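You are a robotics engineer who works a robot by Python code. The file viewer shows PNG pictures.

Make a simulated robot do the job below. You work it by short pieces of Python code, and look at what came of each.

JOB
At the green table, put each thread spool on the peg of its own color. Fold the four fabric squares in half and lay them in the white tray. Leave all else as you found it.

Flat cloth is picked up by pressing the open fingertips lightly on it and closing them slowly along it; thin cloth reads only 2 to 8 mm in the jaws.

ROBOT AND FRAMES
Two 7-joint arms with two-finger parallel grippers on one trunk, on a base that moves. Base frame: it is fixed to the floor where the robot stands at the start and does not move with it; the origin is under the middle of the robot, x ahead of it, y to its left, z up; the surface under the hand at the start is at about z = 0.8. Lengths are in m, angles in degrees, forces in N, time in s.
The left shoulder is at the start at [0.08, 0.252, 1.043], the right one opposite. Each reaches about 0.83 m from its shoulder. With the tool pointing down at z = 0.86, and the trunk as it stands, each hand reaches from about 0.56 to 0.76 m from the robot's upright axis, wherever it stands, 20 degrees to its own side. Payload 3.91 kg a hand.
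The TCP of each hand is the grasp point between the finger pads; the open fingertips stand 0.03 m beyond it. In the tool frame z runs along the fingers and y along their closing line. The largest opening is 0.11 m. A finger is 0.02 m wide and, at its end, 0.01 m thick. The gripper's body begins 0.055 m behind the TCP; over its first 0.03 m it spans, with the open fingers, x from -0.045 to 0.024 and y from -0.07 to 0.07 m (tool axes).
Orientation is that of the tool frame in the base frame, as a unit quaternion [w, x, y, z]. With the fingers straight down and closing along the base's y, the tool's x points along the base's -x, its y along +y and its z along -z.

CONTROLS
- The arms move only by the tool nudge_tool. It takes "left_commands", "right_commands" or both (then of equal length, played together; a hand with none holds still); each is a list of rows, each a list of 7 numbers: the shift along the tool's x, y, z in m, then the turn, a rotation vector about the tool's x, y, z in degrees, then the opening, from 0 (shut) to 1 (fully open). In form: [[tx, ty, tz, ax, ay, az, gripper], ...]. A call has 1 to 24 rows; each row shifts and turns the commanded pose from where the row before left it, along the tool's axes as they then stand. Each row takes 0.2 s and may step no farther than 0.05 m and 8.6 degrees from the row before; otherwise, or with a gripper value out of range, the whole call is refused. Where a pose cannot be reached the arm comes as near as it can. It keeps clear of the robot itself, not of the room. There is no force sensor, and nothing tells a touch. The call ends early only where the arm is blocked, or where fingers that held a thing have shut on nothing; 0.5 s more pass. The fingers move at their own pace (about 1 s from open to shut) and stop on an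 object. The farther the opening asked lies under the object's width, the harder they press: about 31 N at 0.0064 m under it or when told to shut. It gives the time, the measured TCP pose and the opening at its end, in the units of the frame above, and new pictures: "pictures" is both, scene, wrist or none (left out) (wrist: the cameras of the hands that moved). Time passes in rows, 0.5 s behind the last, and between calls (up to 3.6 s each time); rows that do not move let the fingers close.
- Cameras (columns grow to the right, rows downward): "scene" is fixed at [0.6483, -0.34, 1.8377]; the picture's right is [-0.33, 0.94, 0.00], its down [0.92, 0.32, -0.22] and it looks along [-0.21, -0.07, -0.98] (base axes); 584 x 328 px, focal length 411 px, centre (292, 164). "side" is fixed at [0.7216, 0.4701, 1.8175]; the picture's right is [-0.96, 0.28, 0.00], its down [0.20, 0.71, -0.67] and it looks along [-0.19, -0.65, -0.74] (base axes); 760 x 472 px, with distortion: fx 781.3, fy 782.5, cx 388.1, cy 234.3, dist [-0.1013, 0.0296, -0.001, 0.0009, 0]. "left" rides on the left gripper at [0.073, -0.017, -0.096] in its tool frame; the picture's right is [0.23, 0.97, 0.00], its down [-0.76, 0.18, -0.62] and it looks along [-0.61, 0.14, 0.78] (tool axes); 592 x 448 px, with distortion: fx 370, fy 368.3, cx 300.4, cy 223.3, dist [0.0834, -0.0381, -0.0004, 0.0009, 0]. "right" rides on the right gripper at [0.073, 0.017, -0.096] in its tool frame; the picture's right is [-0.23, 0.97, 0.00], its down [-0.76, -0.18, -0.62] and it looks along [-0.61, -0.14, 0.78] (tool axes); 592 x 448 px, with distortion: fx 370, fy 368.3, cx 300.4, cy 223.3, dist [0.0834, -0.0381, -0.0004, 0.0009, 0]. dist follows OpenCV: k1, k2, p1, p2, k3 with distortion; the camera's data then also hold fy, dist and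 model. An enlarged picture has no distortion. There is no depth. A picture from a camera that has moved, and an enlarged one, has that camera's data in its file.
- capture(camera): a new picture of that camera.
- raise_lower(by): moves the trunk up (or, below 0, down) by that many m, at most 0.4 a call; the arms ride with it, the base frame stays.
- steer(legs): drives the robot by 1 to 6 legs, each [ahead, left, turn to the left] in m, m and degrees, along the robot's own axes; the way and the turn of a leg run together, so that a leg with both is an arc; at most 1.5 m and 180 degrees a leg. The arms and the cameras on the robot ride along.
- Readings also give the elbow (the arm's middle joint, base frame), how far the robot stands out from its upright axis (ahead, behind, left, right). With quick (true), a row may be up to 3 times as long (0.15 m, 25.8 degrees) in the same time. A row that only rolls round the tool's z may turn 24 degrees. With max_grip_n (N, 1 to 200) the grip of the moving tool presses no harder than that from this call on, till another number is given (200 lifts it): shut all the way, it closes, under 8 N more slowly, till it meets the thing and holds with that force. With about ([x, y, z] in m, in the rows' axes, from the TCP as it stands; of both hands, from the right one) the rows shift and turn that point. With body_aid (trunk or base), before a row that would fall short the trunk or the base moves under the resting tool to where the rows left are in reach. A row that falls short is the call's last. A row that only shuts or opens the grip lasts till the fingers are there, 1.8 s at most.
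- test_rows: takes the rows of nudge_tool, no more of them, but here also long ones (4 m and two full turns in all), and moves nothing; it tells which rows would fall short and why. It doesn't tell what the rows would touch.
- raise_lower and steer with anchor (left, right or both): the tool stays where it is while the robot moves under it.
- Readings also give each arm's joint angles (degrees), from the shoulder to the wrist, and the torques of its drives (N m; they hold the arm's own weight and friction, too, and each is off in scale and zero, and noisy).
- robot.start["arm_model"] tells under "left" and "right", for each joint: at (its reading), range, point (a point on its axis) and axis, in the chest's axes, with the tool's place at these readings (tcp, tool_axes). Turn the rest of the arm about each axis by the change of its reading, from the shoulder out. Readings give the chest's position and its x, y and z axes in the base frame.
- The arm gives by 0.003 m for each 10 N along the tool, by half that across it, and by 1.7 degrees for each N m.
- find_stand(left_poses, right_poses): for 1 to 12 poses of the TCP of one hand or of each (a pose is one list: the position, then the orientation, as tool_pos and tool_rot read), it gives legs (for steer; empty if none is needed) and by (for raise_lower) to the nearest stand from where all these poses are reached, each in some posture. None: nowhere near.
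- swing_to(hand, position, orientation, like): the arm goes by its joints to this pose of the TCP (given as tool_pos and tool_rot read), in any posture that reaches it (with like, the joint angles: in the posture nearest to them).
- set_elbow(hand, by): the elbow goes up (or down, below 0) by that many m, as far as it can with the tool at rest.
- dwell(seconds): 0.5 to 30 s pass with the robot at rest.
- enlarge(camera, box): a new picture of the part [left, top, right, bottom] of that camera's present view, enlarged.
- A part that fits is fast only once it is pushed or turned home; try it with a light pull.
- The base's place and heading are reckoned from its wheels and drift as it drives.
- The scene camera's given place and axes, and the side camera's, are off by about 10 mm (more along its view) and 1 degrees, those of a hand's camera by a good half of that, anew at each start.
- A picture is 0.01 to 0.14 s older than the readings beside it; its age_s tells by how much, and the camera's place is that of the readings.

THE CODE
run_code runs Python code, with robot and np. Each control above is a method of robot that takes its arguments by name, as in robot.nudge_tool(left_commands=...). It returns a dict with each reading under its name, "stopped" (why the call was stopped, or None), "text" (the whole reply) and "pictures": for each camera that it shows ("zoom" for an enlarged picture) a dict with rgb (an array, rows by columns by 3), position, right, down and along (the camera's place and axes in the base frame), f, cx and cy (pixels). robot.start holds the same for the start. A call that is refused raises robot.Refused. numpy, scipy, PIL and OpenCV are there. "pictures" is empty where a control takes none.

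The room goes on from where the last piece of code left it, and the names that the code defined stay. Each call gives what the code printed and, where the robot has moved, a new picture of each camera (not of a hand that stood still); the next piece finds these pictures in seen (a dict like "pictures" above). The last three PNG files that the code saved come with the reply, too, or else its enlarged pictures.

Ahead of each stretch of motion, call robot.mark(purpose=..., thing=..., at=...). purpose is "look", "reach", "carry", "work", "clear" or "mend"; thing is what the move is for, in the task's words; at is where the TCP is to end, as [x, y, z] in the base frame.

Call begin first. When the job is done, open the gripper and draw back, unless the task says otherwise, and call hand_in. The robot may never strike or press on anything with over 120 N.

Request:
begin()

```text
The code runs in /workdir/runs/start0.
t: 0.0
left_tool_pos: [0.4239, -0.0799, 0.9647]
left_tool_rot: [-0.003, 0.0, 1.0, 0.002]
left_width: 0.11
left_joint angles: [135.3, 0.5, -83.5, 90.9, 102.4, -96.5, 91.8]
left_joint torques: [16.63, 0.6, 8.25, -1.34, 0.08, 0.15, 0.11]
left_elbow: [0.405, 0.2251, 1.1148]
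right_tool_pos: [0.3605, -0.477, 1.006]
right_tool_rot: [-0.004, 0.002, 1.0, -0.002]
right_width: 0.11
right_joint angles: [52.6, 113.8, -7.7, 115.8, 115.7, -91.8, 20.6]
right_joint torques: [6.29, 11.47, 5.5, -4.17, 0.19, -0.03, 0.08]
right_elbow: [0.0651, -0.5579, 1.1761]
trunk travel left (down, up): [-0.304, 0.21]
robot x, y, heading: [-0.0021, 0.0003, -0.0]
stands out: [0.49, 0.32, 0.31, 0.63]
chest position: [0.0634, 0.0, 1.0537]
chest axes: [[0.835, 0.0, -0.5502], [0.0, 1.0, 0.0], [0.5502, 0.0, 0.835]]
at 0 s; pictures: scene, right, left, side
```

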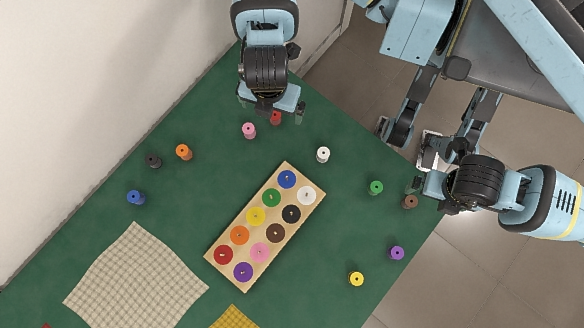

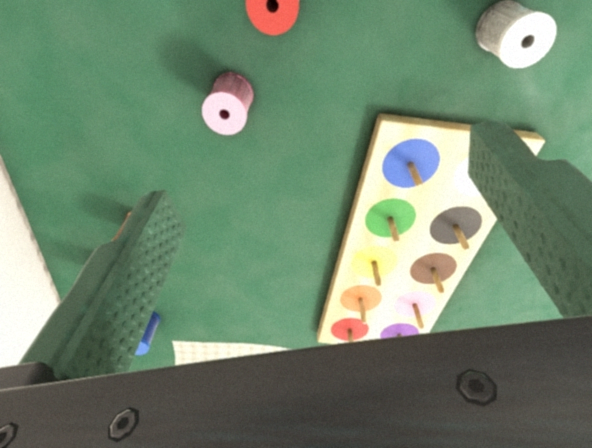

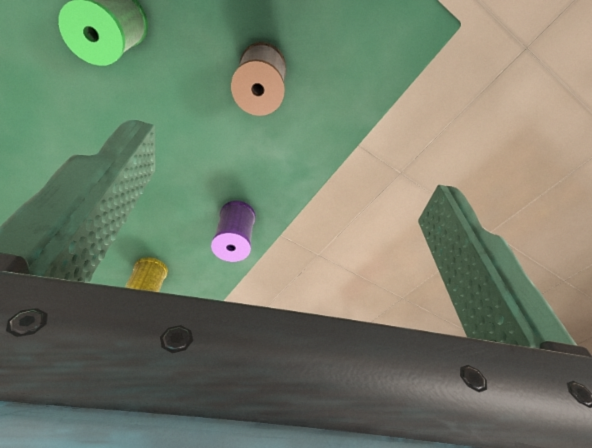

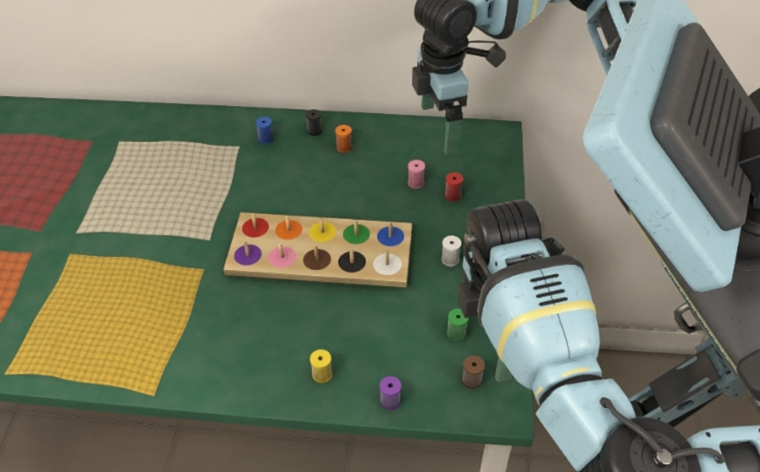

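```python
import json
def brief(d, ind=0):
    for k,v in d.items():
        if isinstance(v, dict):
            print(' '*ind+k+':'); brief(v, ind+2)
        elif isinstance(v, np.ndarray) and v.size>30:
            print(' '*ind+k, v.shape)
        else:
            print(' '*ind+str(k), v)
brief(robot.start)
print([m for m in dir(robot) if not m.startswith('_')])
```

```text
stopped None
text t: 0.0
left_tool_pos: [0.4239, -0.0799, 0.9647]
left_tool_rot: [-0.003, 0.0, 1.0, 0.002]
left_width: 0.11
left_joint angles: [135.3, 0.5, -83.5, 90.9, 102.4, -96.5, 91.8]
left_joint torques: [16.63, 0.6, 8.25, -1.34, 0.08, 0.15, 0.11]
left_elbow: [0.405, 0.2251, 1.1148]
right_tool_pos: [0.3605, -0.477, 1.006]
right_tool_rot: [-0.004, 0.002, 1.0, -0.002]
right_width: 0.11
right_joint angles: [52.6, 113.8, -7.7, 115.8, 115.7, -91.8, 20.6]
right_joint torques: [6.29, 11.47, 5.5, -4.17, 0.19, -0.03, 0.08]
right_elbow: [0.0651, -0.5579, 1.1761]
trunk travel left (down, up): [-0.304, 0.21]
robot x, y, heading: [-0.0021, 0.0003, -0.0]
stands out: [0.49, 0.32, 0.31, 0.63]
chest position: [0.0634, 0.0, 1.0537]
chest axes: [[0.835, 0.0, -0.5502], [0.0, 1.0, 0.0], [0.5502, 0.0, 0.835]]
t 0.0
left_tool_pos [0.4239, -0.0799, 0.9647]
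left_tool_rot [-0.003, 0.0, 1.0, 0.002]
left_width 0.11
left_joint angles [135.3, 0.5, -83.5, 90.9, 102.4, -96.5, 91.8]
left_joint torques [16.63, 0.6, 8.25, -1.34, 0.08, 0.15, 0.11]
left_elbow [0.405, 0.2251, 1.1148]
right_tool_pos [0.3605, -0.477, 1.006]
right_tool_rot [-0.004, 0.002, 1.0, -0.002]
right_width 0.11
right_joint angles [52.6, 113.8, -7.7, 115.8, 115.7, -91.8, 20.6]
right_joint torques [6.29, 11.47, 5.5, -4.17, 0.19, -0.03, 0.08]
right_elbow [0.0651, -0.5579, 1.1761]
trunk travel left (down, up) [-0.304, 0.21]
robot x, y, heading [-0.0021, 0.0003, -0.0]
stands out [0.49, 0.32, 0.31, 0.63]
chest position [0.0634, 0.0, 1.0537]
chest axes [[0.835, 0.0, -0.5502], [0.0, 1.0, 0.0], [0.5502, 0.0, 0.835]]
pictures:
  scene:
    position [ 0.6483 -0.34    1.8377]
    right [-0.3304  0.9439  0.    ]
    down [ 0.9205  0.3222 -0.2209]
    along [-0.2085 -0.073  -0.9753]
    f 410.6
    cx 292.0
    cy 164.0
    age_s 0.085
    rgb (328, 584, 3)
  right:
    position [ 0.2897 -0.4594  1.1025]
    right [ 0.2314  0.9729 -0.0062]
    down [ 0.766  -0.1782  0.6175]
    along [ 0.5996 -0.1476 -0.7865]
    f 370.0
    cx 300.4
    cy 223.3
    fy 368.3
    dist [ 0.0834 -0.0381 -0.0004  0.0009  0.    ]
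    model radial
    age_s 0.021
    rgb (448, 592, 3)
  left:
    position [ 0.3526 -0.0961  1.0608]
    right [-0.2264  0.974   0.0048]
    down [0.7653 0.1748 0.6195]
    along [ 0.6026  0.1439 -0.785 ]
    f 370.0
    cx 300.4
    cy 223.3
    fy 368.3
    dist [ 0.0834 -0.0381 -0.0004  0.0009  0.    ]
    model radial
    age_s 0.048
    rgb (448, 592, 3)
  side:
    position [0.7216 0.4701 1.8175]
    right [-0.9613  0.2756  0.    ]
    down [ 0.2035  0.7099 -0.6743]
    along [-0.1858 -0.6482 -0.7385]
    f 781.3
    cx 388.1
    cy 234.3
    fy 782.5
    dist [-0.1013  0.0296 -0.001   0.0009  0.    ]
    model radial
    age_s 0.096
    rgb (472, 760, 3)
arm_model:
  left:
    at [135.33, 0.47, -83.52, 90.86, 102.43, -96.48, 91.8]
    range [[-66.0, 170.0], [-23.0, 147.0], [-147.0, 147.0], [2.0, 144.0], [-164.0, 164.0], [-115.0, 115.0], [-172.0, 172.0]]
    point [[0.02, 0.182, 0.0], [0.02, 0.252, 0.0], [0.0902, 0.2528, 0.071], [0.2517, 0.2249, 0.2392], [0.2644, 0.127, 0.2679], [0.2466, -0.0805, 0.2835], [0.2766, -0.0803, 0.2374]]
    axis [[0.0, -1.0, 0.0], [-0.7112, 0.0, 0.703], [-0.703, -0.0082, -0.7112], [0.7073, -0.1129, -0.6978], [0.0852, 0.9936, -0.0745], [-0.8375, 0.0309, -0.5455], [-0.5459, -0.004, 0.8378]]
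    slides [False, False, False, False, False, False, False]
    tcp [0.3503, -0.0798, 0.1243]
    tool_axes [[-0.8379, -0.0006, -0.5459], [-0.0027, 1.0, 0.003], [0.5459, 0.004, -0.8378]]
  right:
    at [52.55, 113.82, -7.71, 115.79, 115.7, -91.8, 20.61]
    range [[-66.0, 170.0], [-23.0, 147.0], [-147.0, 147.0], [2.0, 144.0], [-164.0, 164.0], [-115.0, 115.0], [-172.0, 172.0]]
    point [[0.02, -0.182, 0.0], [0.02, -0.252, 0.0], [-0.012, -0.3433, 0.0245], [-0.0657, -0.5581, 0.1031], [0.0105, -0.5492, 0.1715], [0.1713, -0.4762, 0.2831], [0.2012, -0.4765, 0.237]]
    axis [[0.0, -1.0, 0.0], [-0.6081, 0.0, -0.7939], [-0.3206, -0.9148, 0.2455], [-0.6381, 0.4002, 0.6578], [0.7698, 0.3492, 0.5343], [0.291, -0.937, 0.1931], [0.5436, -0.0041, -0.8393]]
    slides [False, False, False, False, False, False, False]
    tcp [0.2746, -0.477, 0.1237]
    tool_axes [[-0.8393, 0.003, -0.5436], [0.0048, 1.0, -0.0018], [0.5436, -0.0041, -0.8393]]
['Refused', 'start']
at 0 s; pictures: none, as the robot has not moved
```

```python
import cv2
from PIL import Image
from scipy.spatial.transform import Rotation as Rot
np.set_printoptions(precision=4, suppress=True, linewidth=150)
def save(name, rgb): Image.fromarray(np.asarray(rgb).astype(np.uint8)).save(name)
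r=robot.enlarge(camera='scene', box=[100,90,440,310])
print(r['text'])
z=r['pictures']['zoom']; print({k:(v if k!='rgb' else v.shape) for k,v in z.items()})
save('z1.png', z['rgb'])
r=robot.enlarge(camera='side', box=[200,90,540,300])
z=r['pictures']['zoom']; print({k:(v if k!='rgb' else v.shape) for k,v in z.items()})
save('z2.png', z['rgb'])
r=robot.enlarge(camera='side', box=[0,80,340,420])
z=r['pictures']['zoom']; print({k:(v if k!='rgb' else v.shape) for k,v in z.items()})
save('z3.png', z['rgb'])
```

```text
1.49 times; it has an f, cx and cy of its own
{'position': array([ 0.6483, -0.34  ,  1.8377]), 'right': array([-0.3304,  0.9439,  0.    ]), 'down': array([ 0.9205,  0.3222, -0.2209]), 'along': array([-0.2085, -0.073 , -0.9753]), 'f': 612.1, 'cx': 324.8, 'cy': 110.3, 'age_s': 0.085, 'rgb': (328, 584, 3)}
{'position': array([0.7216, 0.4701, 1.8175]), 'right': array([-0.9613,  0.2756,  0.    ]), 'down': array([ 0.2035,  0.7099, -0.6743]), 'along': array([-0.1858, -0.6482, -0.7385]), 'f': 1732.2, 'cx': 421.0, 'cy': 324.1, 'age_s': 0.096, 'rgb': (473, 760, 3)}
{'position': array([0.7216, 0.4701, 1.8175]), 'right': array([-0.9613,  0.2756,  0.    ]), 'down': array([ 0.2035,  0.7099, -0.6743]), 'along': array([-0.1858, -0.6482, -0.7385]), 'f': 1055.0, 'cx': 545.4, 'cy': 213.8, 'age_s': 0.096, 'rgb': (473, 760, 3)}
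at 0 s; pictures: z1.png, z2.png, z3.png
```

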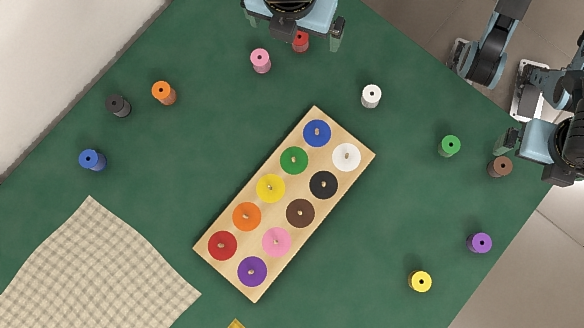

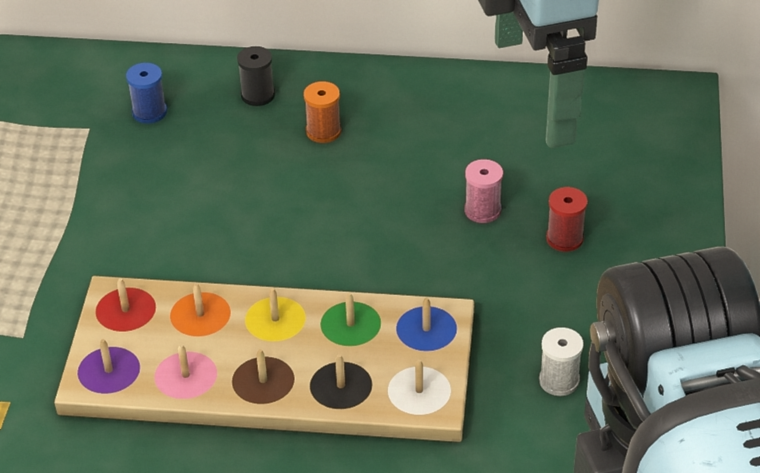

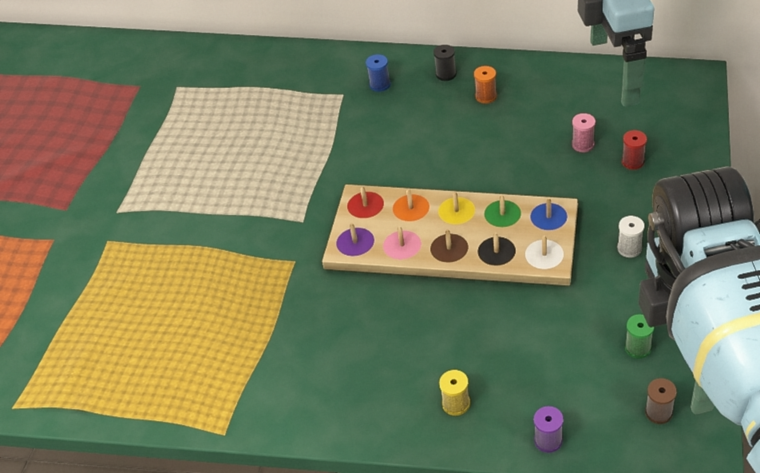

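```python
def camR(c): 
    M=np.array([c['right'],c['down'],c['along']],float)
    U,S,Vt=np.linalg.svd(M); return U@Vt
def camK(c): return np.array([[c['f'],0,c['cx']],[0,c.get('fy',c['f']),c['cy']],[0,0,1.]])
def camD(c): return np.array(c.get('dist',np.zeros(5)),float)
def norm_pt(c,uv):
    p=cv2.undistortPointsIter(np.array(uv,float).reshape(-1,1,2),camK(c),camD(c),None,None,(cv2.TERM_CRITERIA_COUNT|cv2.TERM_CRITERIA_EPS,50,1e-10)).reshape(-1,2)
    return np.c_[p,np.ones(len(p))]
def ray(c,uv):
    d=norm_pt(c,uv)@camR(c); d=d/np.linalg.norm(d,axis=1,keepdims=True)
    return d[0] if np.ndim(uv)==1 else d
def onz(c,uv,z):
    d=np.atleast_2d(ray(c,uv)); p=np.array(c['position'],float)
    P=p+d*((z-p[2])/d[:,2:3]); return P[0] if np.ndim(uv)==1 else P
def proj(c,P):
    P=np.atleast_2d(np.array(P,float)); Pc=(P-np.array(c['position']))@camR(c).T
    uv,_=cv2.projectPoints(Pc.reshape(-1,1,3),np.zeros(3),np.zeros(3),camK(c),camD(c)); return uv.reshape(-1,2)
def tri(obs):
    A=np.zeros((3,3));b=np.zeros(3)
    for c,uv in obs:
        d=ray(c,uv);M=np.eye(3)-np.outer(d,d);A+=M;b+=M@np.array(c['position'])
    X=np.linalg.solve(A,b)
    return X,[np.linalg.norm(np.cross(X-np.array(c['position']),ray(c,uv))) for c,uv in obs]
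def zoom(cam,box):
    return robot.enlarge(camera=cam,box=list(map(float,box)))['pictures']['zoom']
S0=robot.start['pictures']
Z={}
Z['sc_board']=zoom('scene',[195,150,335,300])
Z['si_board']=zoom('side',[215,195,425,295])
Z['r_board']=zoom('right',[300,100,560,350])
for k in Z: save(k+'.png',Z[k]['rgb']); print(k,Z[k]['f'],Z[k]['cx'],Z[k]['cy'],Z[k]['rgb'].shape)
```

```text
sc_board 897.8 351.0 30.6 (328, 584, 3)
si_board 2812.0 627.1 197.2 (473, 760, 3)
r_board 669.5 68.8 222.0 (450, 592, 3)
at 0 s; pictures: sc_board.png, si_board.png, r_board.png
```

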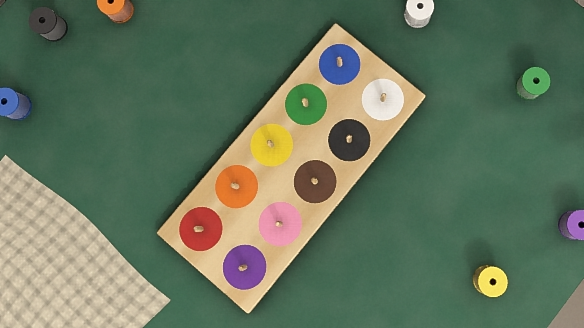

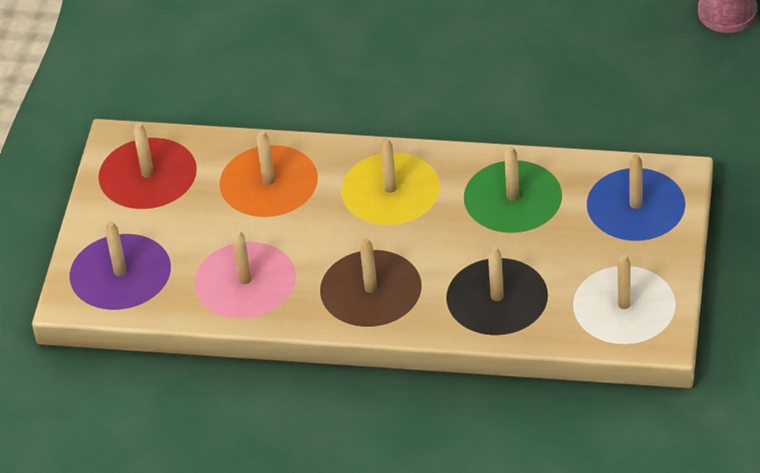

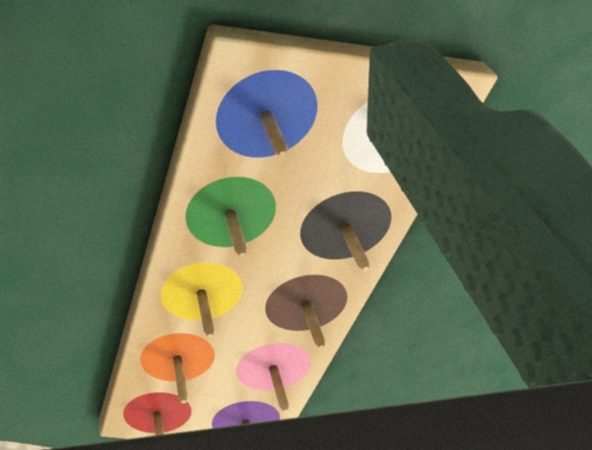

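```python
sc,si,rc,lc=S0['scene'],S0['side'],S0['right'],S0['left']
sp_sc=dict(blue=(133,196),black=(151,159),orange=(181,150),pink=(248,128),red=(277,114),white=(324,152),green=(377,186),brown=(412,200),purple=(398,252),yellow=(357,278))
sp_si=dict(blue=(264,122),black=(313.5,114.5),orange=(343.5,130),pink=(416,165),red=(454,178),white=(452,241),green=(457.5,317),brown=(474,364),purple=(390.5,385),yellow=(320.5,358))
for k in sp_sc:
    print(k,*tri([(sc,sp_sc[k]),(si,sp_si[k])]))
print('hand cams')
print('pink',tri([(sc,sp_sc['pink']),(rc,(224,114))]),tri([(si,sp_si['pink']),(rc,(224,114))]))
print('white',tri([(sc,sp_sc['white']),(rc,(528,41))]),tri([(si,sp_si['white']),(rc,(528,41))]))
print('brown',tri([(sc,sp_sc['brown']),(lc,(258,89))]),tri([(si,sp_si['brown']),(lc,(258,89))]))
print('purple',tri([(sc,sp_sc['purple']),(lc,(231,247))]),tri([(si,sp_si['purple']),(lc,(231,247))]))
for n,a,b in [('c1',(335,23),(712,157)),('c2',(425,95),(693,366)),('c3',(248,313),(33,323)),('c4',(157,234),(94,119))]:
    print(n,*tri([(Z['sc_board'],a),(Z['si_board'],b)]))
print('table')
for uv in [(523,122),(533,437),(0,96),(0,397)]: print(onz(si,uv,0.8))
for uv in [(240,40),(446,212),(360,328),(0,292)]: print(onz(sc,uv,0.8))
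print('cloths')
for uv in [(118,141),(239,146),(210,239),(78,231),(69,254),(204,269),(154,395),(4,373),(92,141),(40,231),(31,253)]: print(uv,onz(si,uv,0.8))
```

```text
blue [ 0.6327 -0.7612  0.8244] [np.float64(0.006678570412789285), np.float64(0.006678570412789349)]
black [ 0.5316 -0.7582  0.8223] [np.float64(0.005797236903258525), np.float64(0.005797236903258609)]
orange [ 0.4844 -0.696   0.8208] [np.float64(0.005598932047674953), np.float64(0.005598932047674756)]
pink [ 0.3766 -0.5541  0.8258] [np.float64(0.0029123693756252377), np.float64(0.0029123693756252463)]
red [ 0.3202 -0.4956  0.8318] [np.float64(0.0008514933617846805), np.float64(0.0008514933617847398)]
white [ 0.3759 -0.349   0.8333] [np.float64(0.001627570093933167), np.float64(0.0016275700939332415)]
green [ 0.4169 -0.1977  0.8314] [np.float64(0.0005579364333671094), np.float64(0.0005579364333670913)]
brown [ 0.4228 -0.1071  0.8347] [np.float64(0.0007031373169342649), np.float64(0.0007031373169342741)]
purple [ 0.5535 -0.1054  0.8371] [np.float64(0.00041181975261783417), np.float64(0.00041181975261790973)]
yellow [ 0.6418 -0.1795  0.8359] [np.float64(0.0014651147542707804), np.float64(0.0014651147542705926)]
hand cams
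pink (array([ 0.3818, -0.548 ,  0.8295]), [np.float64(0.005360249714446021), np.float64(0.005360249714446052)]) (array([ 0.3786, -0.5393,  0.8403]), [np.float64(0.00015938521324529147), np.float64(0.00015938521324534798)])
white (array([ 0.3788, -0.3448,  0.851 ]), [np.float64(0.005410172117482292), np.float64(0.005410172117482264)]) (array([ 0.3781, -0.3382,  0.8461]), [np.float64(0.0006900061045779134), np.float64(0.0006900061045781043)])
brown (array([ 0.426 , -0.1059,  0.8456]), [np.float64(0.0038603696146152734), np.float64(0.0038603696146153107)]) (array([ 0.4272, -0.1017,  0.8452]), [np.float64(0.0009487596750369991), np.float64(0.000948759675036943)])
purple (array([ 0.5547, -0.1054,  0.8428]), [np.float64(0.0014298055427470037), np.float64(0.0014298055427470191)]) (array([ 0.5544, -0.1031,  0.8429]), [np.float64(0.0010855097789844736), np.float64(0.001085509778984607)])
c1 [ 0.4204 -0.4385  0.7984] [np.float64(0.003176191382881249), np.float64(0.0031761913828811518)]
c2 [ 0.4685 -0.3106  0.8024] [np.float64(0.002469609688814719), np.float64(0.002469609688814824)]
c3 [ 0.761  -0.4184  0.8063] [np.float64(0.004722506819364887), np.float64(0.004722506819364936)]
c4 [ 0.7144 -0.5448  0.8043] [np.float64(0.00588624033936897), np.float64(0.005886240339368947)]
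table
[ 0.1158 -0.6448  0.8   ]
[0.374  0.0134 0.8   ]
[ 1.1653 -1.0458  0.8   ]
[ 1.1252 -0.2638  0.8   ]
[ 0.1405 -0.671   0.8   ]
[ 0.4153 -0.0097  0.8   ]
[ 0.7502 -0.1331  0.8   ]
[ 0.9598 -0.9798  0.8   ]
cloths
(118, 141) [ 0.9178 -0.8161  0.8   ]
(239, 146) [ 0.684  -0.7311  0.8   ]
(210, 239) [ 0.7707 -0.4987  0.8   ]
(78, 231) [ 1.0002 -0.5843  0.8   ]
(69, 254) [ 1.0167 -0.532   0.8   ]
(204, 269) [ 0.7895 -0.4325  0.8   ]
(154, 395) [ 0.894  -0.2059  0.8   ]
(4, 373) [ 1.1206 -0.3069  0.8   ]
(92, 141) [ 0.9695 -0.8315  0.8   ]
(40, 231) [ 1.0685 -0.6038  0.8   ]
(31, 253) [ 1.0834 -0.5533  0.8   ]
at 0 s; pictures: none, as the robot has not moved
```

```python
def q2R(q): q=np.array(q,float); return Rot.from_quat([q[1],q[2],q[3],q[0]]).as_matrix()
def R2q(R): q=Rot.from_matrix(R).as_quat(); q=np.array([q[3],q[0],q[1],q[2]]); return q
def Rz(a): return Rot.from_euler('z',a,degrees=True).as_matrix()
def Ry(a): return Rot.from_euler('y',a,degrees=True).as_matrix()
def Rx(a): return Rot.from_euler('x',a,degrees=True).as_matrix()
RD=np.diag([-1.,1,-1])
def toolR(yaw,tilt=0,roll=0): return Rz(yaw)@Ry(-tilt)@Rx(roll)@RD   # tilt>0: fingers point away (along yaw heading)
def pose(p,yaw,tilt=0): return list(map(float,p))+list(map(float,R2q(toolR(yaw,tilt))))
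print(toolR(0,20)[:,2])
for name,p in dict(blue=(0.633,-0.755,0.84),black=(0.532,-0.75,0.84),redpeg=(0.695,-0.5,0.85),yellow=(0.642,-0.177,0.84),cream=(0.85,-0.77,0.83),far=(1.3,-0.9,0.83)).items():
    for tilt in (0,20):
        r=robot.find_stand(right_poses=[pose(p,-30,tilt)])
        print(name,tilt,r['text'])
```

```text
[ 0.342   0.     -0.9397]
blue 0 legs: [[0.075, -0.3, 0.0]]
by: 0.0
blue 20 legs: [[0.075, -0.225, 0.0]]
by: 0.0
black 0 legs: [[0.075, -0.15, 0.0]]
by: 0.0
black 20 legs: [[0.0, -0.15, 0.0]]
by: 0.0
redpeg 0 legs: [[0.075, -0.15, 0.0], [0.0, 0.0, 15.0]]
by: 0.0
redpeg 20 legs: [[0.075, 0.0, 0.0]]
by: -0.1
yellow 0 legs: [[0.075, 0.0, 0.0]]
by: 0.0
yellow 20 legs: []
by: 0.0
cream 0 legs: [[0.975, 0.0, 0.0], [0.0, 0.0, -15.0]]
by: 0.0
cream 20 legs: [[0.975, 0.0, 0.0], [0.0, 0.0, -15.0]]
by: 0.0
far 0 legs: [[1.2, -0.075, 0.0], [0.0, 0.0, -15.0]]
by: 0.0
far 20 legs: [[1.2, -0.075, 0.0], [0.0, 0.0, -15.0]]
by: 0.0
at 0 s; pictures: scene, side
```

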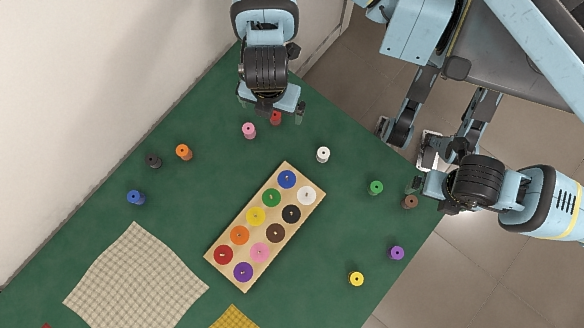

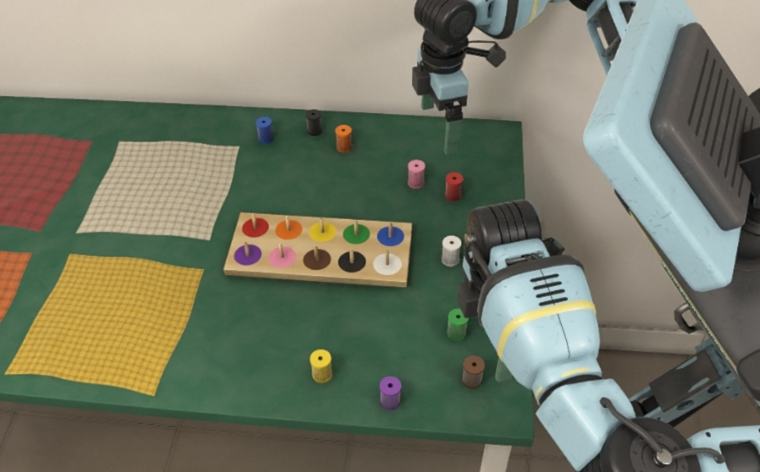

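```python
Z['sc_base']=zoom('scene',[280,0,584,200]); save('a.png',cv2.resize(Z['sc_base']['rgb'],None,fx=2,fy=2,interpolation=cv2.INTER_CUBIC))
Z['si_base']=zoom('side',[460,200,760,472]); save('b.png',cv2.resize(Z['si_base']['rgb'],None,fx=1.5,fy=1.5,interpolation=cv2.INTER_CUBIC))
for uv in [(378,125),(385,150),(410,160),(425,132),(420,168),(440,75),(470,80),(575,110),(353,5),(300,75)]:
    print(uv,[onz(sc,uv,z).round(3).tolist() for z in (0.0,0.2,0.45)])
print(onz(si,(495,445),0.7),onz(si,(495,470),0.6))
```

```text
(378, 125) [[-0.055, -0.159, 0.0], [0.022, -0.179, 0.2], [0.117, -0.203, 0.45]]
(385, 150) [[0.051, -0.094, 0.0], [0.116, -0.12, 0.2], [0.197, -0.154, 0.45]]
(410, 160) [[0.058, 0.028, 0.0], [0.123, -0.012, 0.2], [0.203, -0.062, 0.45]]
(425, 132) [[-0.095, 0.058, 0.0], [-0.014, 0.015, 0.2], [0.087, -0.039, 0.45]]
(420, 168) [[0.08, 0.082, 0.0], [0.141, 0.036, 0.2], [0.219, -0.021, 0.45]]
(440, 75) [[-0.396, 0.051, 0.0], [-0.283, 0.009, 0.2], [-0.14, -0.045, 0.45]]
(470, 80) [[-0.419, 0.194, 0.0], [-0.303, 0.136, 0.2], [-0.157, 0.063, 0.45]]
(575, 110) [[-0.434, 0.699, 0.0], [-0.316, 0.586, 0.2], [-0.169, 0.445, 0.45]]
(353, 5) [[-0.62, -0.459, -0.0], [-0.482, -0.446, 0.2], [-0.309, -0.43, 0.45]]
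(300, 75) [[-0.173, -0.587, 0.0], [-0.084, -0.56, 0.2], [0.028, -0.526, 0.45]]
[ 0.4026 -0.0355  0.7   ] [ 0.3905 -0.0377  0.6   ]
at 0 s; pictures: a.png, b.png
```

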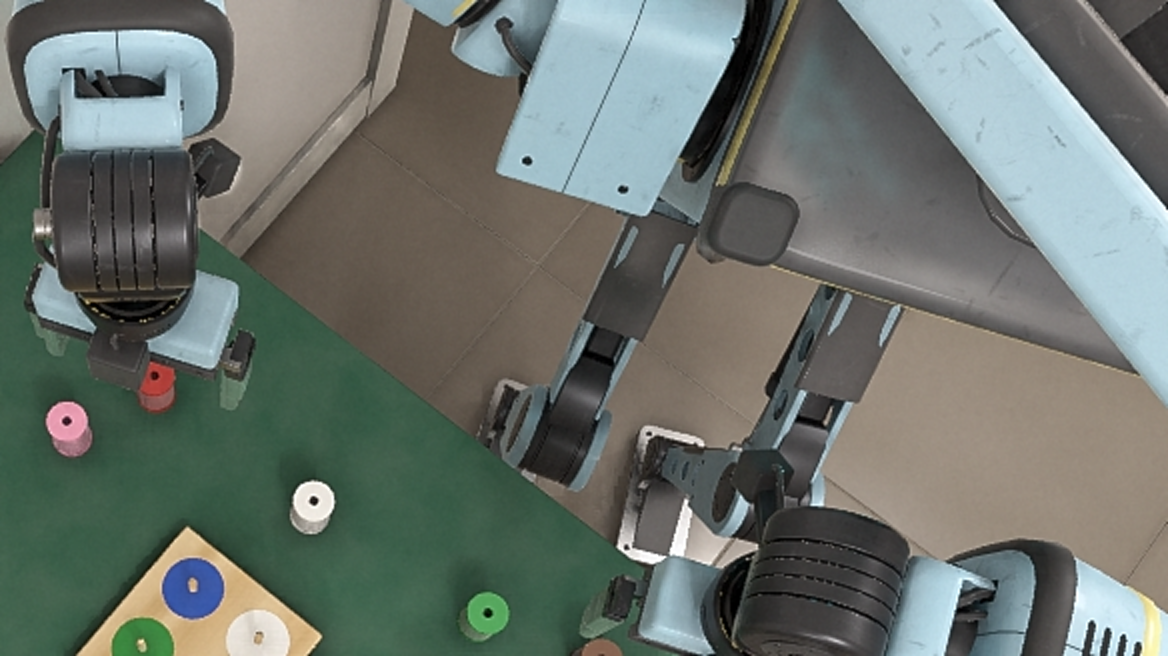

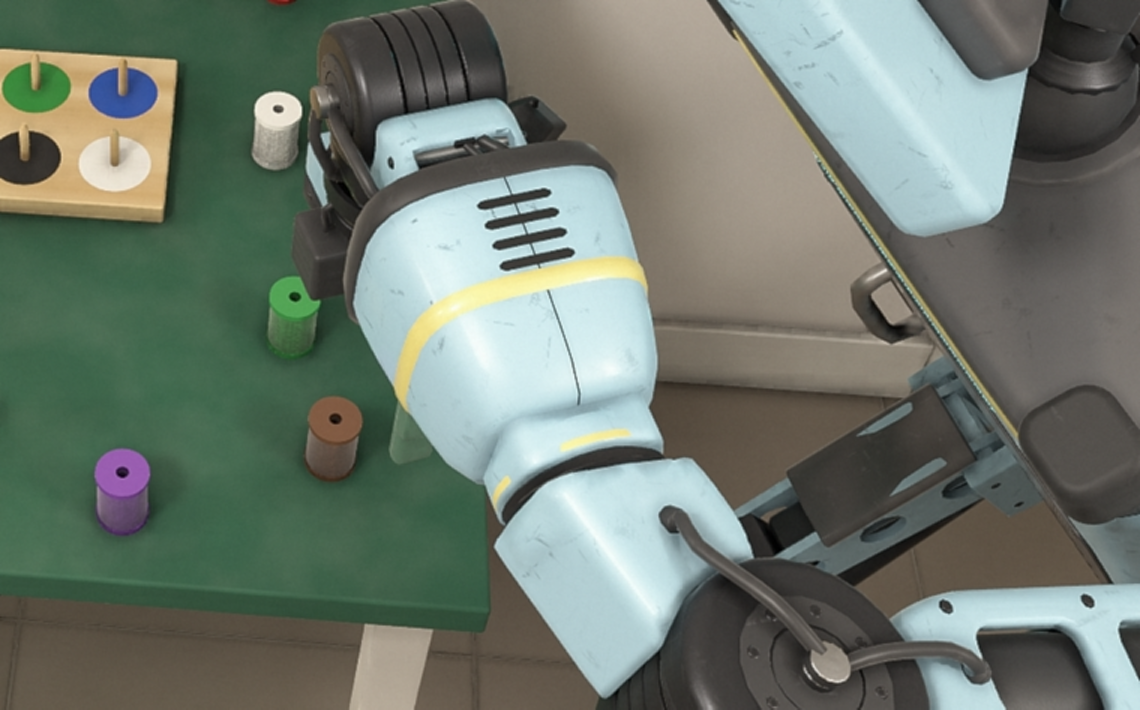

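```python
COL=['blue','black','orange','pink','red','white','green','brown','purple','yellow']
from PIL import ImageDraw
def sheet(imgs,ncol,labels=None):
    h=max(i.shape[0] for i in imgs); w=max(i.shape[1] for i in imgs); nr=(len(imgs)+ncol-1)//ncol
    out=np.zeros((nr*h,ncol*w,3),np.uint8)
    for k,i in enumerate(imgs):
        out[(k//ncol)*h:(k//ncol)*h+i.shape[0],(k%ncol)*w:(k%ncol)*w+i.shape[1]]=i
        if labels: cv2.putText(out,str(labels[k]),((k%ncol)*w+3,(k//ncol)*h+14),cv2.FONT_HERSHEY_SIMPLEX,0.45,(255,255,0),1)
    return out
def zoom_at(cam,c,uv,k=6):
    H,W=c['rgb'].shape[:2]; w=W/k;h=H/k
    l=min(max(uv[0]-w/2,0),W-w); t=min(max(uv[1]-h/2,0),H-h)
    return zoom(cam,[l,t,l+w,t+h])
def to_zoom(c,z,uv):
    n=norm_pt(c,uv); return np.c_[n[:,0]*z['f']+z['cx'],n[:,1]*z['f']+z['cy']]
def crop(img,uv,r):
    p=np.pad(img,((r,r),(r,r),(0,0))); x,y=int(round(uv[0])),int(round(uv[1]))
    return p[y:y+2*r,x:x+2*r].copy()
ZS={}
ims=[]
for cam,c,sp in (('scene',sc,sp_sc),('side',si,sp_si)):
    for k in COL:
        z=zoom_at(cam,c,sp[k]); uv=to_zoom(c,z,sp[k])[0]; ZS[cam,k]=(z,uv)
        ims.append(crop(z['rgb'],uv+(0,30 if cam=='side' else 0),120))
save('a.png',sheet(ims,5))
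zz=zoom_at('left',lc,(258,85),4); save('b.png',zz['rgb']); ZS['left','brown']=(zz,to_zoom(lc,zz,(258,89))[0])
zz=zoom_at('side',si,(372,250),6); save('c.png',zz['rgb']); Z['si_peg']=zz; print(zz['f'])
```

```text
4682.9
at 0 s; pictures: a.png, b.png, c.png
```

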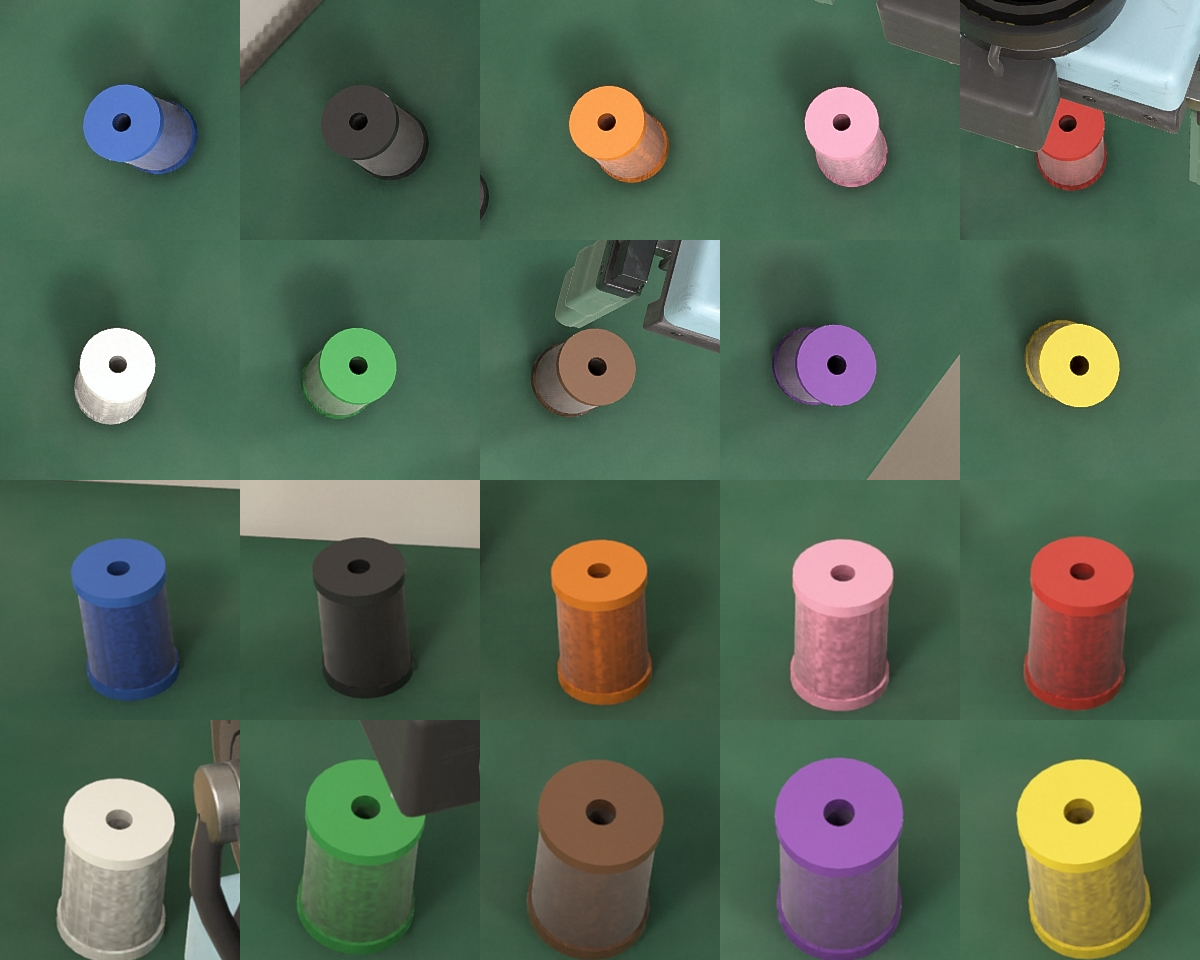

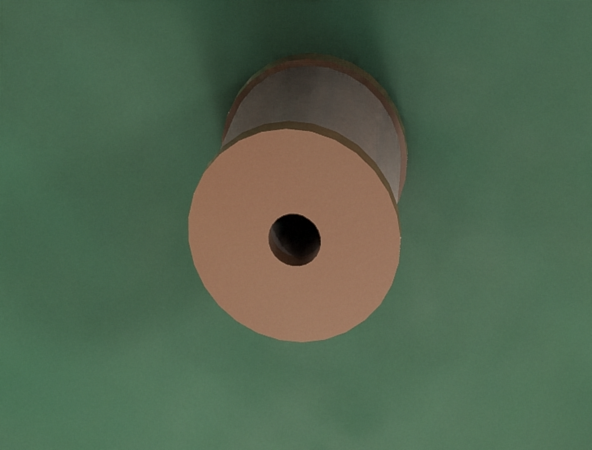

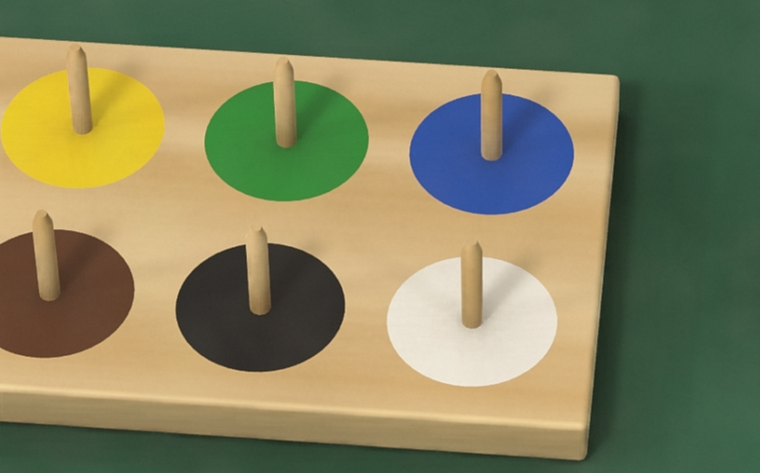

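```python
from scipy.ndimage import map_coordinates, gaussian_filter
from scipy.optimize import least_squares
def sample(img,uv):
    return np.stack([map_coordinates(img[...,i],[uv[...,1],uv[...,0]],order=1,mode='constant',cval=np.nan) for i in range(3)],-1)
def fit_circle(c,P,r,band=0.35,n=72,iters=3,blur=0.8,fix_r=False,inner=0.75,ret_pts=False):
    """fit a level circle at height P[2]; edge = where the colour leaves the inner colour"""
    img=gaussian_filter(c['rgb'].astype(np.float32),(blur,blur,0))
    P=np.array(P,float); r0=r
    th=np.linspace(0,2*np.pi,n,endpoint=False); D=np.c_[np.cos(th),np.sin(th),np.zeros(n)]
    for it in range(iters):
        s=np.linspace(1-band,1+band,61)*r
        pts=P+D[:,None,:]*s[None,:,None]
        v=sample(img,proj(c,pts.reshape(-1,3)).reshape(n,-1,2))
        g=np.linalg.norm(np.gradient(v,axis=1),axis=2); g=np.nan_to_num(g)
        g=gaussian_filter(g,(0,1.0))
        j=g.argmax(1); gm=g.max(1); ok=(j>0)&(j<60)&(gm>0.2*np.percentile(gm,70))
        jj=np.clip(j,1,59); a,b,cc=g[np.arange(n),jj-1],g[np.arange(n),jj],g[np.arange(n),jj+1]
        jf=jj+np.clip(0.5*(a-cc)/np.minimum(a-2*b+cc,-1e-9),-1,1)
        rr=s[0]+jf*(s[1]-s[0]); E=(P+D*rr[:,None])[ok,:2]
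        if len(E)<8: return None
        # ransac
        best=None; rng=np.random.default_rng(0); tol=max(0.025*r,0.00012)
        for t in range(200):
            q=E[rng.choice(len(E),3,replace=False)]
            A=2*(q[1:]-q[0]); 
            if abs(np.linalg.det(A))<1e-10: continue
            ce=np.linalg.solve(A,(q[1:]**2).sum(1)-(q[0]**2).sum()); ra=np.linalg.norm(q[0]-ce)
            if abs(ra/r0-1)>0.2: continue
            inl=abs(np.linalg.norm(E-ce,axis=1)-ra)<tol
            if best is None or inl.sum()>best[0].sum(): best=(inl,ce,ra)
        if best is None: return None
        inl,ce,ra=best
        sol=least_squares(lambda x:(np.linalg.norm(E[inl]-x[:2],axis=1)-(r0 if fix_r else x[2]))*1000,[*ce,ra])
        P=np.array([sol.x[0],sol.x[1],P[2]]); r=r0 if fix_r else sol.x[2]; band=max(band*0.55,0.12)
    out=dict(P=P,r=r,uv=proj(c,P)[0],frac=inl.sum()/n,rms=np.sqrt(np.mean(sol.fun**2)),d=ray(c,proj(c,P)[0])@camR(c).T)
    if ret_pts: out['E']=E[inl]
    return out
def draw_circle(img,c,P,r,col=(0,255,255)):
    th=np.linspace(0,2*np.pi,40,endpoint=False)
    for p in proj(c,np.array(P)+r*np.c_[np.cos(th),np.sin(th),0*th]):
        if np.all(np.abs(p)<5000): cv2.circle(img,(int(round(p[0])),int(round(p[1]))),0,col,-1)
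OBS={}  # (cam,point)->direction in camera axes
guess={'scene':dict(blue=(122,122),black=(118,121),orange=(127,122),pink=(122,123),red=(108,123),white=(118,125),green=(118,126),brown=(117,127),purple=(117,125),yellow=(120,125)),
       'side':dict(blue=(118,88),black=(118,86),orange=(119,90),pink=(123,93),red=(122,92),white=(118,99),green=(126,87),brown=(121,92),purple=(119,92),yellow=(118,91))}
for cam in ('scene','side'):
    for k in COL:
        z,uv=ZS[cam,k]; uv0=np.round(uv+(0,30 if cam=='side' else 0))-120+guess[cam][k]
        f=fit_circle(z,onz(z,uv0,0.843),0.0038); g=fit_circle(z,f['P'],0.0155,band=0.12)
        OBS[cam,'s_'+k]=f['d']
        print(cam,k,f['P'],round(f['r'],4),round(f['frac'],2),'|',(g['P']-f['P'])[:2]*1000,round(g['r'],4),round(g['frac'],2))
for cam,c,sp in (('left',lc,dict(brown=(258,89),purple=(231,247),green=(91,34))),('right',rc,dict(pink=(224,114),white=(528,41),red=(272,5)))):
    for k,uv in sp.items():
        z=zoom_at(cam,c,uv,4); f=fit_circle(z,onz(c,uv,0.843),0.0038); 
        if f is None: print(cam,k,None); continue
        g=fit_circle(z,f['P'],0.0155,band=0.12)
        OBS[cam,'s_'+k]=f['d']
        print(cam,k,f['P'],round(f['r'],4),round(f['frac'],2),'|',(g['P']-f['P'])[:2]*1000,round(g['r'],4),round(g['frac'],2))
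pg_sc=dict(blue=(287,179),green=(271,197),yellow=(256,216),orange=(240,235),red=(223,254),white=(306,195),black=(291,214),brown=(275,233),pink=(259,252),purple=(243,272))
pg_si=dict(blue=(390.5,236),green=(356,233.5),yellow=(322,231.5),orange=(289,229.5),red=(255,227.5),white=(387.5,264.5),black=(352,262),brown=(317,259.5),pink=(282,257),purple=(248,254.5))
pg_r=dict(blue=(411,163),green=(391,218),yellow=(375,263),orange=(361,298),red=(350,329),black=(456,225),brown=(434,268),pink=(415,303))
for cam,c,pg in (('scene',sc,pg_sc),('side',si,pg_si),('right',rc,pg_r)):
    for k,uv in pg.items():
        z=zoom_at(cam,c,uv,4 if cam=='right' else 6); f=fit_circle(z,onz(c,uv,0.815),0.024,band=0.2)
        OBS[cam,'p_'+k]=f['d']
        print(cam,'peg',k,f['P'],round(f['r'],4),round(f['frac'],2),round(f['rms'],3))
```

```text
scene blue [ 0.6401 -0.7535  0.843 ] 0.0038 0.86 | [0.0499 0.0984] 0.0157 0.83
scene black [ 0.5403 -0.7509  0.843 ] 0.0038 0.72 | [0.3051 0.8566] 0.0162 0.72
scene orange [ 0.4933 -0.6859  0.843 ] 0.0038 0.79 | [0.0879 0.0412] 0.0157 0.83
scene pink [ 0.3848 -0.5499  0.843 ] 0.0037 0.71 | [0.0766 0.0347] 0.0157 0.75
scene red [ 0.3277 -0.4985  0.843 ] 0.0037 0.71 | [1.2146 0.5943] 0.0156 0.5
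scene white [ 0.3821 -0.3496  0.843 ] 0.0038 0.69 | [0.0996 0.03  ] 0.0157 0.78
scene green [ 0.4212 -0.1995  0.843 ] 0.0038 0.86 | [ 0.0663 -0.0264] 0.0156 0.88
scene brown [ 0.4268 -0.1094  0.843 ] 0.0038 0.89 | [ 0.0977 -0.0284] 0.0156 0.83
scene purple [ 0.5566 -0.1076  0.843 ] 0.0037 0.86 | [-0.0036 -0.0339] 0.0156 0.97
scene yellow [ 0.6453 -0.1806  0.843 ] 0.0038 0.85 | [ 0.0104 -0.0203] 0.0156 0.97
side blue [ 0.6284 -0.7383  0.843 ] 0.0037 0.74 | [ 0.0354 -0.0324] 0.0154 0.92
side black [ 0.5301 -0.7346  0.843 ] 0.0037 0.81 | [0.0196 0.0815] 0.0154 0.88
side orange [ 0.4845 -0.6703  0.843 ] 0.0037 0.82 | [0.0265 0.0073] 0.0154 0.88
side pink [ 0.3791 -0.5353  0.843 ] 0.0037 0.9 | [0.0352 0.0423] 0.0154 0.79
side red [ 0.3234 -0.4842  0.843 ] 0.0037 0.79 | [ 0.007 -0.017] 0.0154 0.88
side white [ 0.3791 -0.338   0.843 ] 0.0037 0.89 | [0.0055 0.001 ] 0.0154 0.75
side green [ 0.4195 -0.1904  0.843 ] 0.0037 0.94 | [ 0.0083 -0.0094] 0.0154 0.68
side brown [ 0.4261 -0.1016  0.843 ] 0.0037 0.99 | [0.0152 0.0255] 0.0154 0.86
side purple [ 0.5545 -0.1014  0.843 ] 0.0038 0.96 | [0.0544 0.0198] 0.0154 0.94
side yellow [ 0.6412 -0.1745  0.843 ] 0.0037 0.93 | [ 0.0301 -0.0101] 0.0154 0.9
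left brown [ 0.429  -0.1027  0.843 ] 0.0038 1.0 | [-0.0276  0.0071] 0.0153 1.0
left purple [ 0.556  -0.1041  0.843 ] 0.0037 0.99 | [-0.0322  0.0023] 0.0152 1.0
left green [ 0.4215 -0.1909  0.843 ] 0.0038 1.0 | [0.0042 0.0275] 0.0153 0.93
right pink [ 0.3777 -0.5383  0.843 ] 0.0038 1.0 | [-0.025   0.0639] 0.0156 0.97
right white [ 0.3787 -0.3366  0.843 ] 0.0038 1.0 | [-0.0117 -0.0135] 0.0158 0.96
right red [ 0.3214 -0.4861  0.843 ] 0.0038 0.83 | [-0.1027  0.061 ] 0.0158 0.57
scene peg blue [ 0.4716 -0.416   0.815 ] 0.0241 1.0 0.064
scene peg green [ 0.5283 -0.4369  0.815 ] 0.0241 1.0 0.062
scene peg yellow [ 0.585  -0.4579  0.815 ] 0.0241 1.0 0.059
scene peg orange [ 0.6416 -0.4788  0.815 ] 0.0241 1.0 0.061
scene peg red [ 0.6982 -0.4997  0.815 ] 0.024 1.0 0.052
scene peg white [ 0.494  -0.3556  0.815 ] 0.0241 1.0 0.065
scene peg black [ 0.5507 -0.3765  0.815 ] 0.024 1.0 0.062
scene peg brown [ 0.6073 -0.3974  0.815 ] 0.0241 1.0 0.059
scene peg pink [ 0.6639 -0.4183  0.815 ] 0.0241 1.0 0.066
scene peg purple [ 0.7206 -0.4392  0.815 ] 0.0241 1.0 0.057
side peg blue [ 0.4665 -0.4047  0.815 ] 0.0238 0.96 0.049
side peg green [ 0.5222 -0.426   0.815 ] 0.0238 0.97 0.054
side peg yellow [ 0.5779 -0.4473  0.815 ] 0.0237 0.96 0.051
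side peg orange [ 0.6336 -0.4684  0.815 ] 0.0238 0.96 0.049
side peg red [ 0.6893 -0.4898  0.815 ] 0.0237 0.96 0.05
side peg white [ 0.4893 -0.3453  0.815 ] 0.0239 0.96 0.039
side peg black [ 0.5451 -0.3667  0.815 ] 0.0237 0.96 0.041
side peg brown [ 0.6007 -0.3879  0.815 ] 0.0238 0.97 0.039
side peg pink [ 0.6565 -0.4093  0.815 ] 0.0238 0.96 0.038
side peg purple [ 0.7122 -0.4306  0.815 ] 0.0237 0.96 0.051
right peg blue [ 0.4667 -0.4052  0.815 ] 0.0241 1.0 0.108
right peg green [ 0.5228 -0.4272  0.815 ] 0.024 0.96 0.096
right peg yellow [ 0.5786 -0.4491  0.815 ] 0.024 0.96 0.115
right peg orange [ 0.6341 -0.4709  0.815 ] 0.0239 0.97 0.145
right peg red [ 0.6894 -0.4926  0.815 ] 0.0237 0.85 0.19
right peg black [ 0.5463 -0.3669  0.815 ] 0.024 0.96 0.11
right peg brown [ 0.6021 -0.3889  0.815 ] 0.024 0.96 0.13
right peg pink [ 0.6577 -0.4109  0.815 ] 0.024 0.94 0.154
at 0 s; pictures: 076_zoom.png, 077_zoom.png, 078_zoom.png
```

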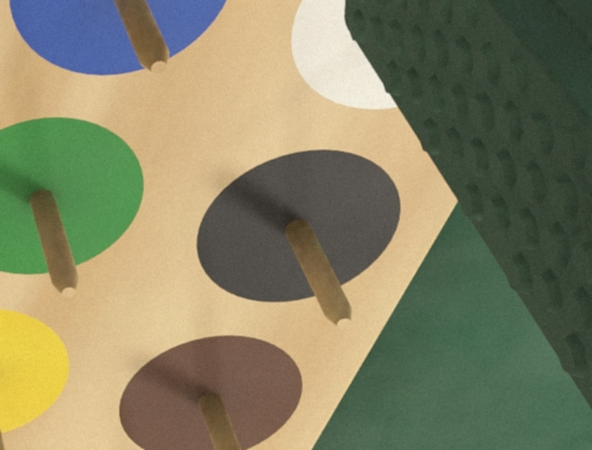

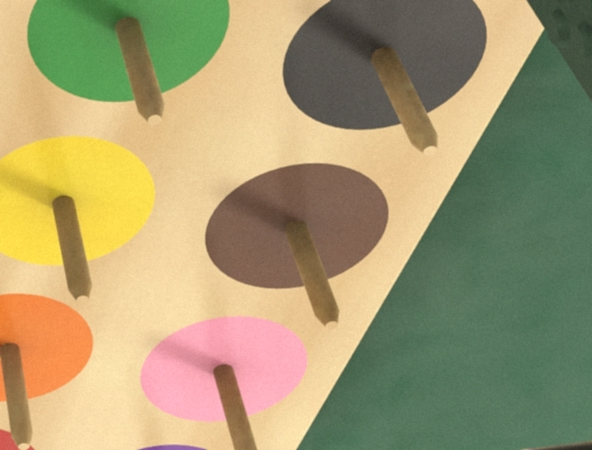

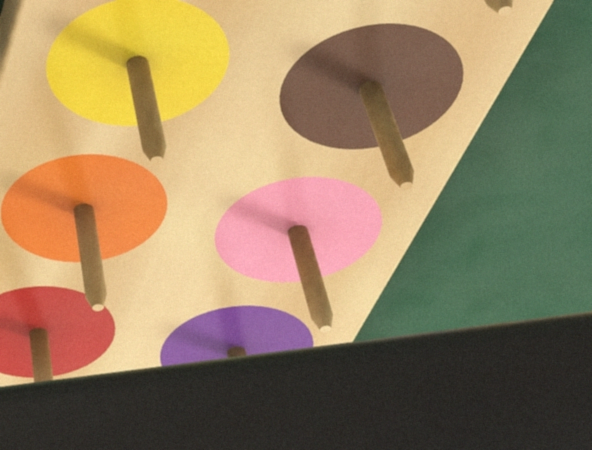

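```python
PEGIJ=dict(blue=(0,0),green=(1,0),yellow=(2,0),orange=(3,0),red=(4,0),white=(0,1),black=(1,1),brown=(2,1),pink=(3,1),purple=(4,1))
def pegpos(b,k,sp=(0.06,0.064)):
    i,j=PEGIJ[k]; return np.array([b[0],b[1],b[2]])+Rz(b[3])@np.array([(i-2)*sp[0],(j-0.5)*sp[1],0])
CN=['scene','side','left','right']
def adjcam(c,d):
    R=Rot.from_rotvec(d[3:6]).as_matrix()@camR(c).T
    o=dict(c); o['position']=np.array(c['position'])+d[:3]; o['right'],o['down'],o['along']=R[:,0],R[:,1],R[:,2]; return o
def unpack(x):
    cams={n:adjcam(S0[n],x[6*i:6*i+6]) for i,n in enumerate(CN)}
    pts={'s_'+k:np.array([x[24+2*i],x[25+2*i],x[44]]) for i,k in enumerate(COL)}
    for k in COL: pts['p_'+k]=pegpos(x[45:49],k,x[49:51])
    return cams,pts
def res(x):
    cams,pts=unpack(x); r=[]
    for (n,p),d in OBS.items():
        q=camR(cams[n])@(pts[p]-cams[n]['position']); s=1.0e-4 if n in('scene','side') else 4e-4
        r+=list((q[:2]/q[2]-d[:2]/d[2])/s)
    for i,n in enumerate(CN):
        sp,sr=(0.008,0.012) if i<2 else (0.005,0.008)
        r+=list(x[6*i:6*i+3]/sp)+list(x[6*i+3:6*i+6]/sr)
    return np.array(r)
x0=np.r_[np.zeros(24),np.ravel([onz(si,sp_si[k],0.843)[:2] for k in COL]),0.843,0.59,-0.418,0.815,-21,0.06,0.064]
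sol=least_squares(res,x0,loss='soft_l1',x_scale='jac'); CAM0,PT0=unpack(sol.x)
print('rms',np.sqrt(np.mean(sol.fun[:-24]**2)), np.abs(sol.fun[:-24]).max())
for i,n in enumerate(CN): print(n,sol.x[6*i:6*i+3]*1000,np.degrees(sol.x[6*i+3:6*i+6]))
print(sol.x[44:])
cov=np.linalg.inv(sol.jac.T@sol.jac); print(np.sqrt(np.diag(cov))[44:])
for k,v in PT0.items(): print(k,v)
DCAM={n:sol.x[6*i:6*i+6].copy() for i,n in enumerate(CN)}
BOARD0=sol.x[45:49].copy()
```

```text
rms 0.2027100135256169 0.5504659141274126
scene [-4.8308  2.5955 -5.7274] [ 0.0908 -0.1157 -0.9475]
side [3.6473 2.6716 4.2083] [-0.1615 -0.1331 -0.1519]
left [-1.317  -1.6639  3.8011] [ 0.1314 -0.1397  0.4949]
right [ 1.6801 -0.3765 -3.1443] [-0.4149 -0.4945 -0.0413]
[  0.8441   0.5923  -0.422    0.8163 -21.2212   0.06     0.064 ]
[0.0052 0.0038 0.0037 0.0054 0.291  0.0004 0.0005]
s_blue [ 0.6305 -0.746   0.8441]
s_black [ 0.5316 -0.7417  0.8441]
s_orange [ 0.486  -0.6765  0.8441]
s_pink [ 0.3806 -0.5397  0.8441]
s_red [ 0.3248 -0.4879  0.8441]
s_white [ 0.3812 -0.341   0.8441]
s_green [ 0.4224 -0.1926  0.8441]
s_brown [ 0.4293 -0.1032  0.8441]
s_purple [ 0.5582 -0.1036  0.8441]
s_yellow [ 0.6451 -0.1775  0.8441]
p_blue [ 0.4689 -0.4084  0.8163]
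p_black [ 0.548  -0.3704  0.8163]
p_orange [ 0.6366 -0.4735  0.8163]
p_pink [ 0.6598 -0.4139  0.8163]
p_red [ 0.6925 -0.4952  0.8163]
p_white [ 0.4921 -0.3487  0.8163]
p_green [ 0.5248 -0.4301  0.8163]
p_brown [ 0.6039 -0.3921  0.8163]
p_purple [ 0.7157 -0.4356  0.8163]
p_yellow [ 0.5807 -0.4518  0.8163]
at 0 s; pictures: none, as the robot has not moved
```

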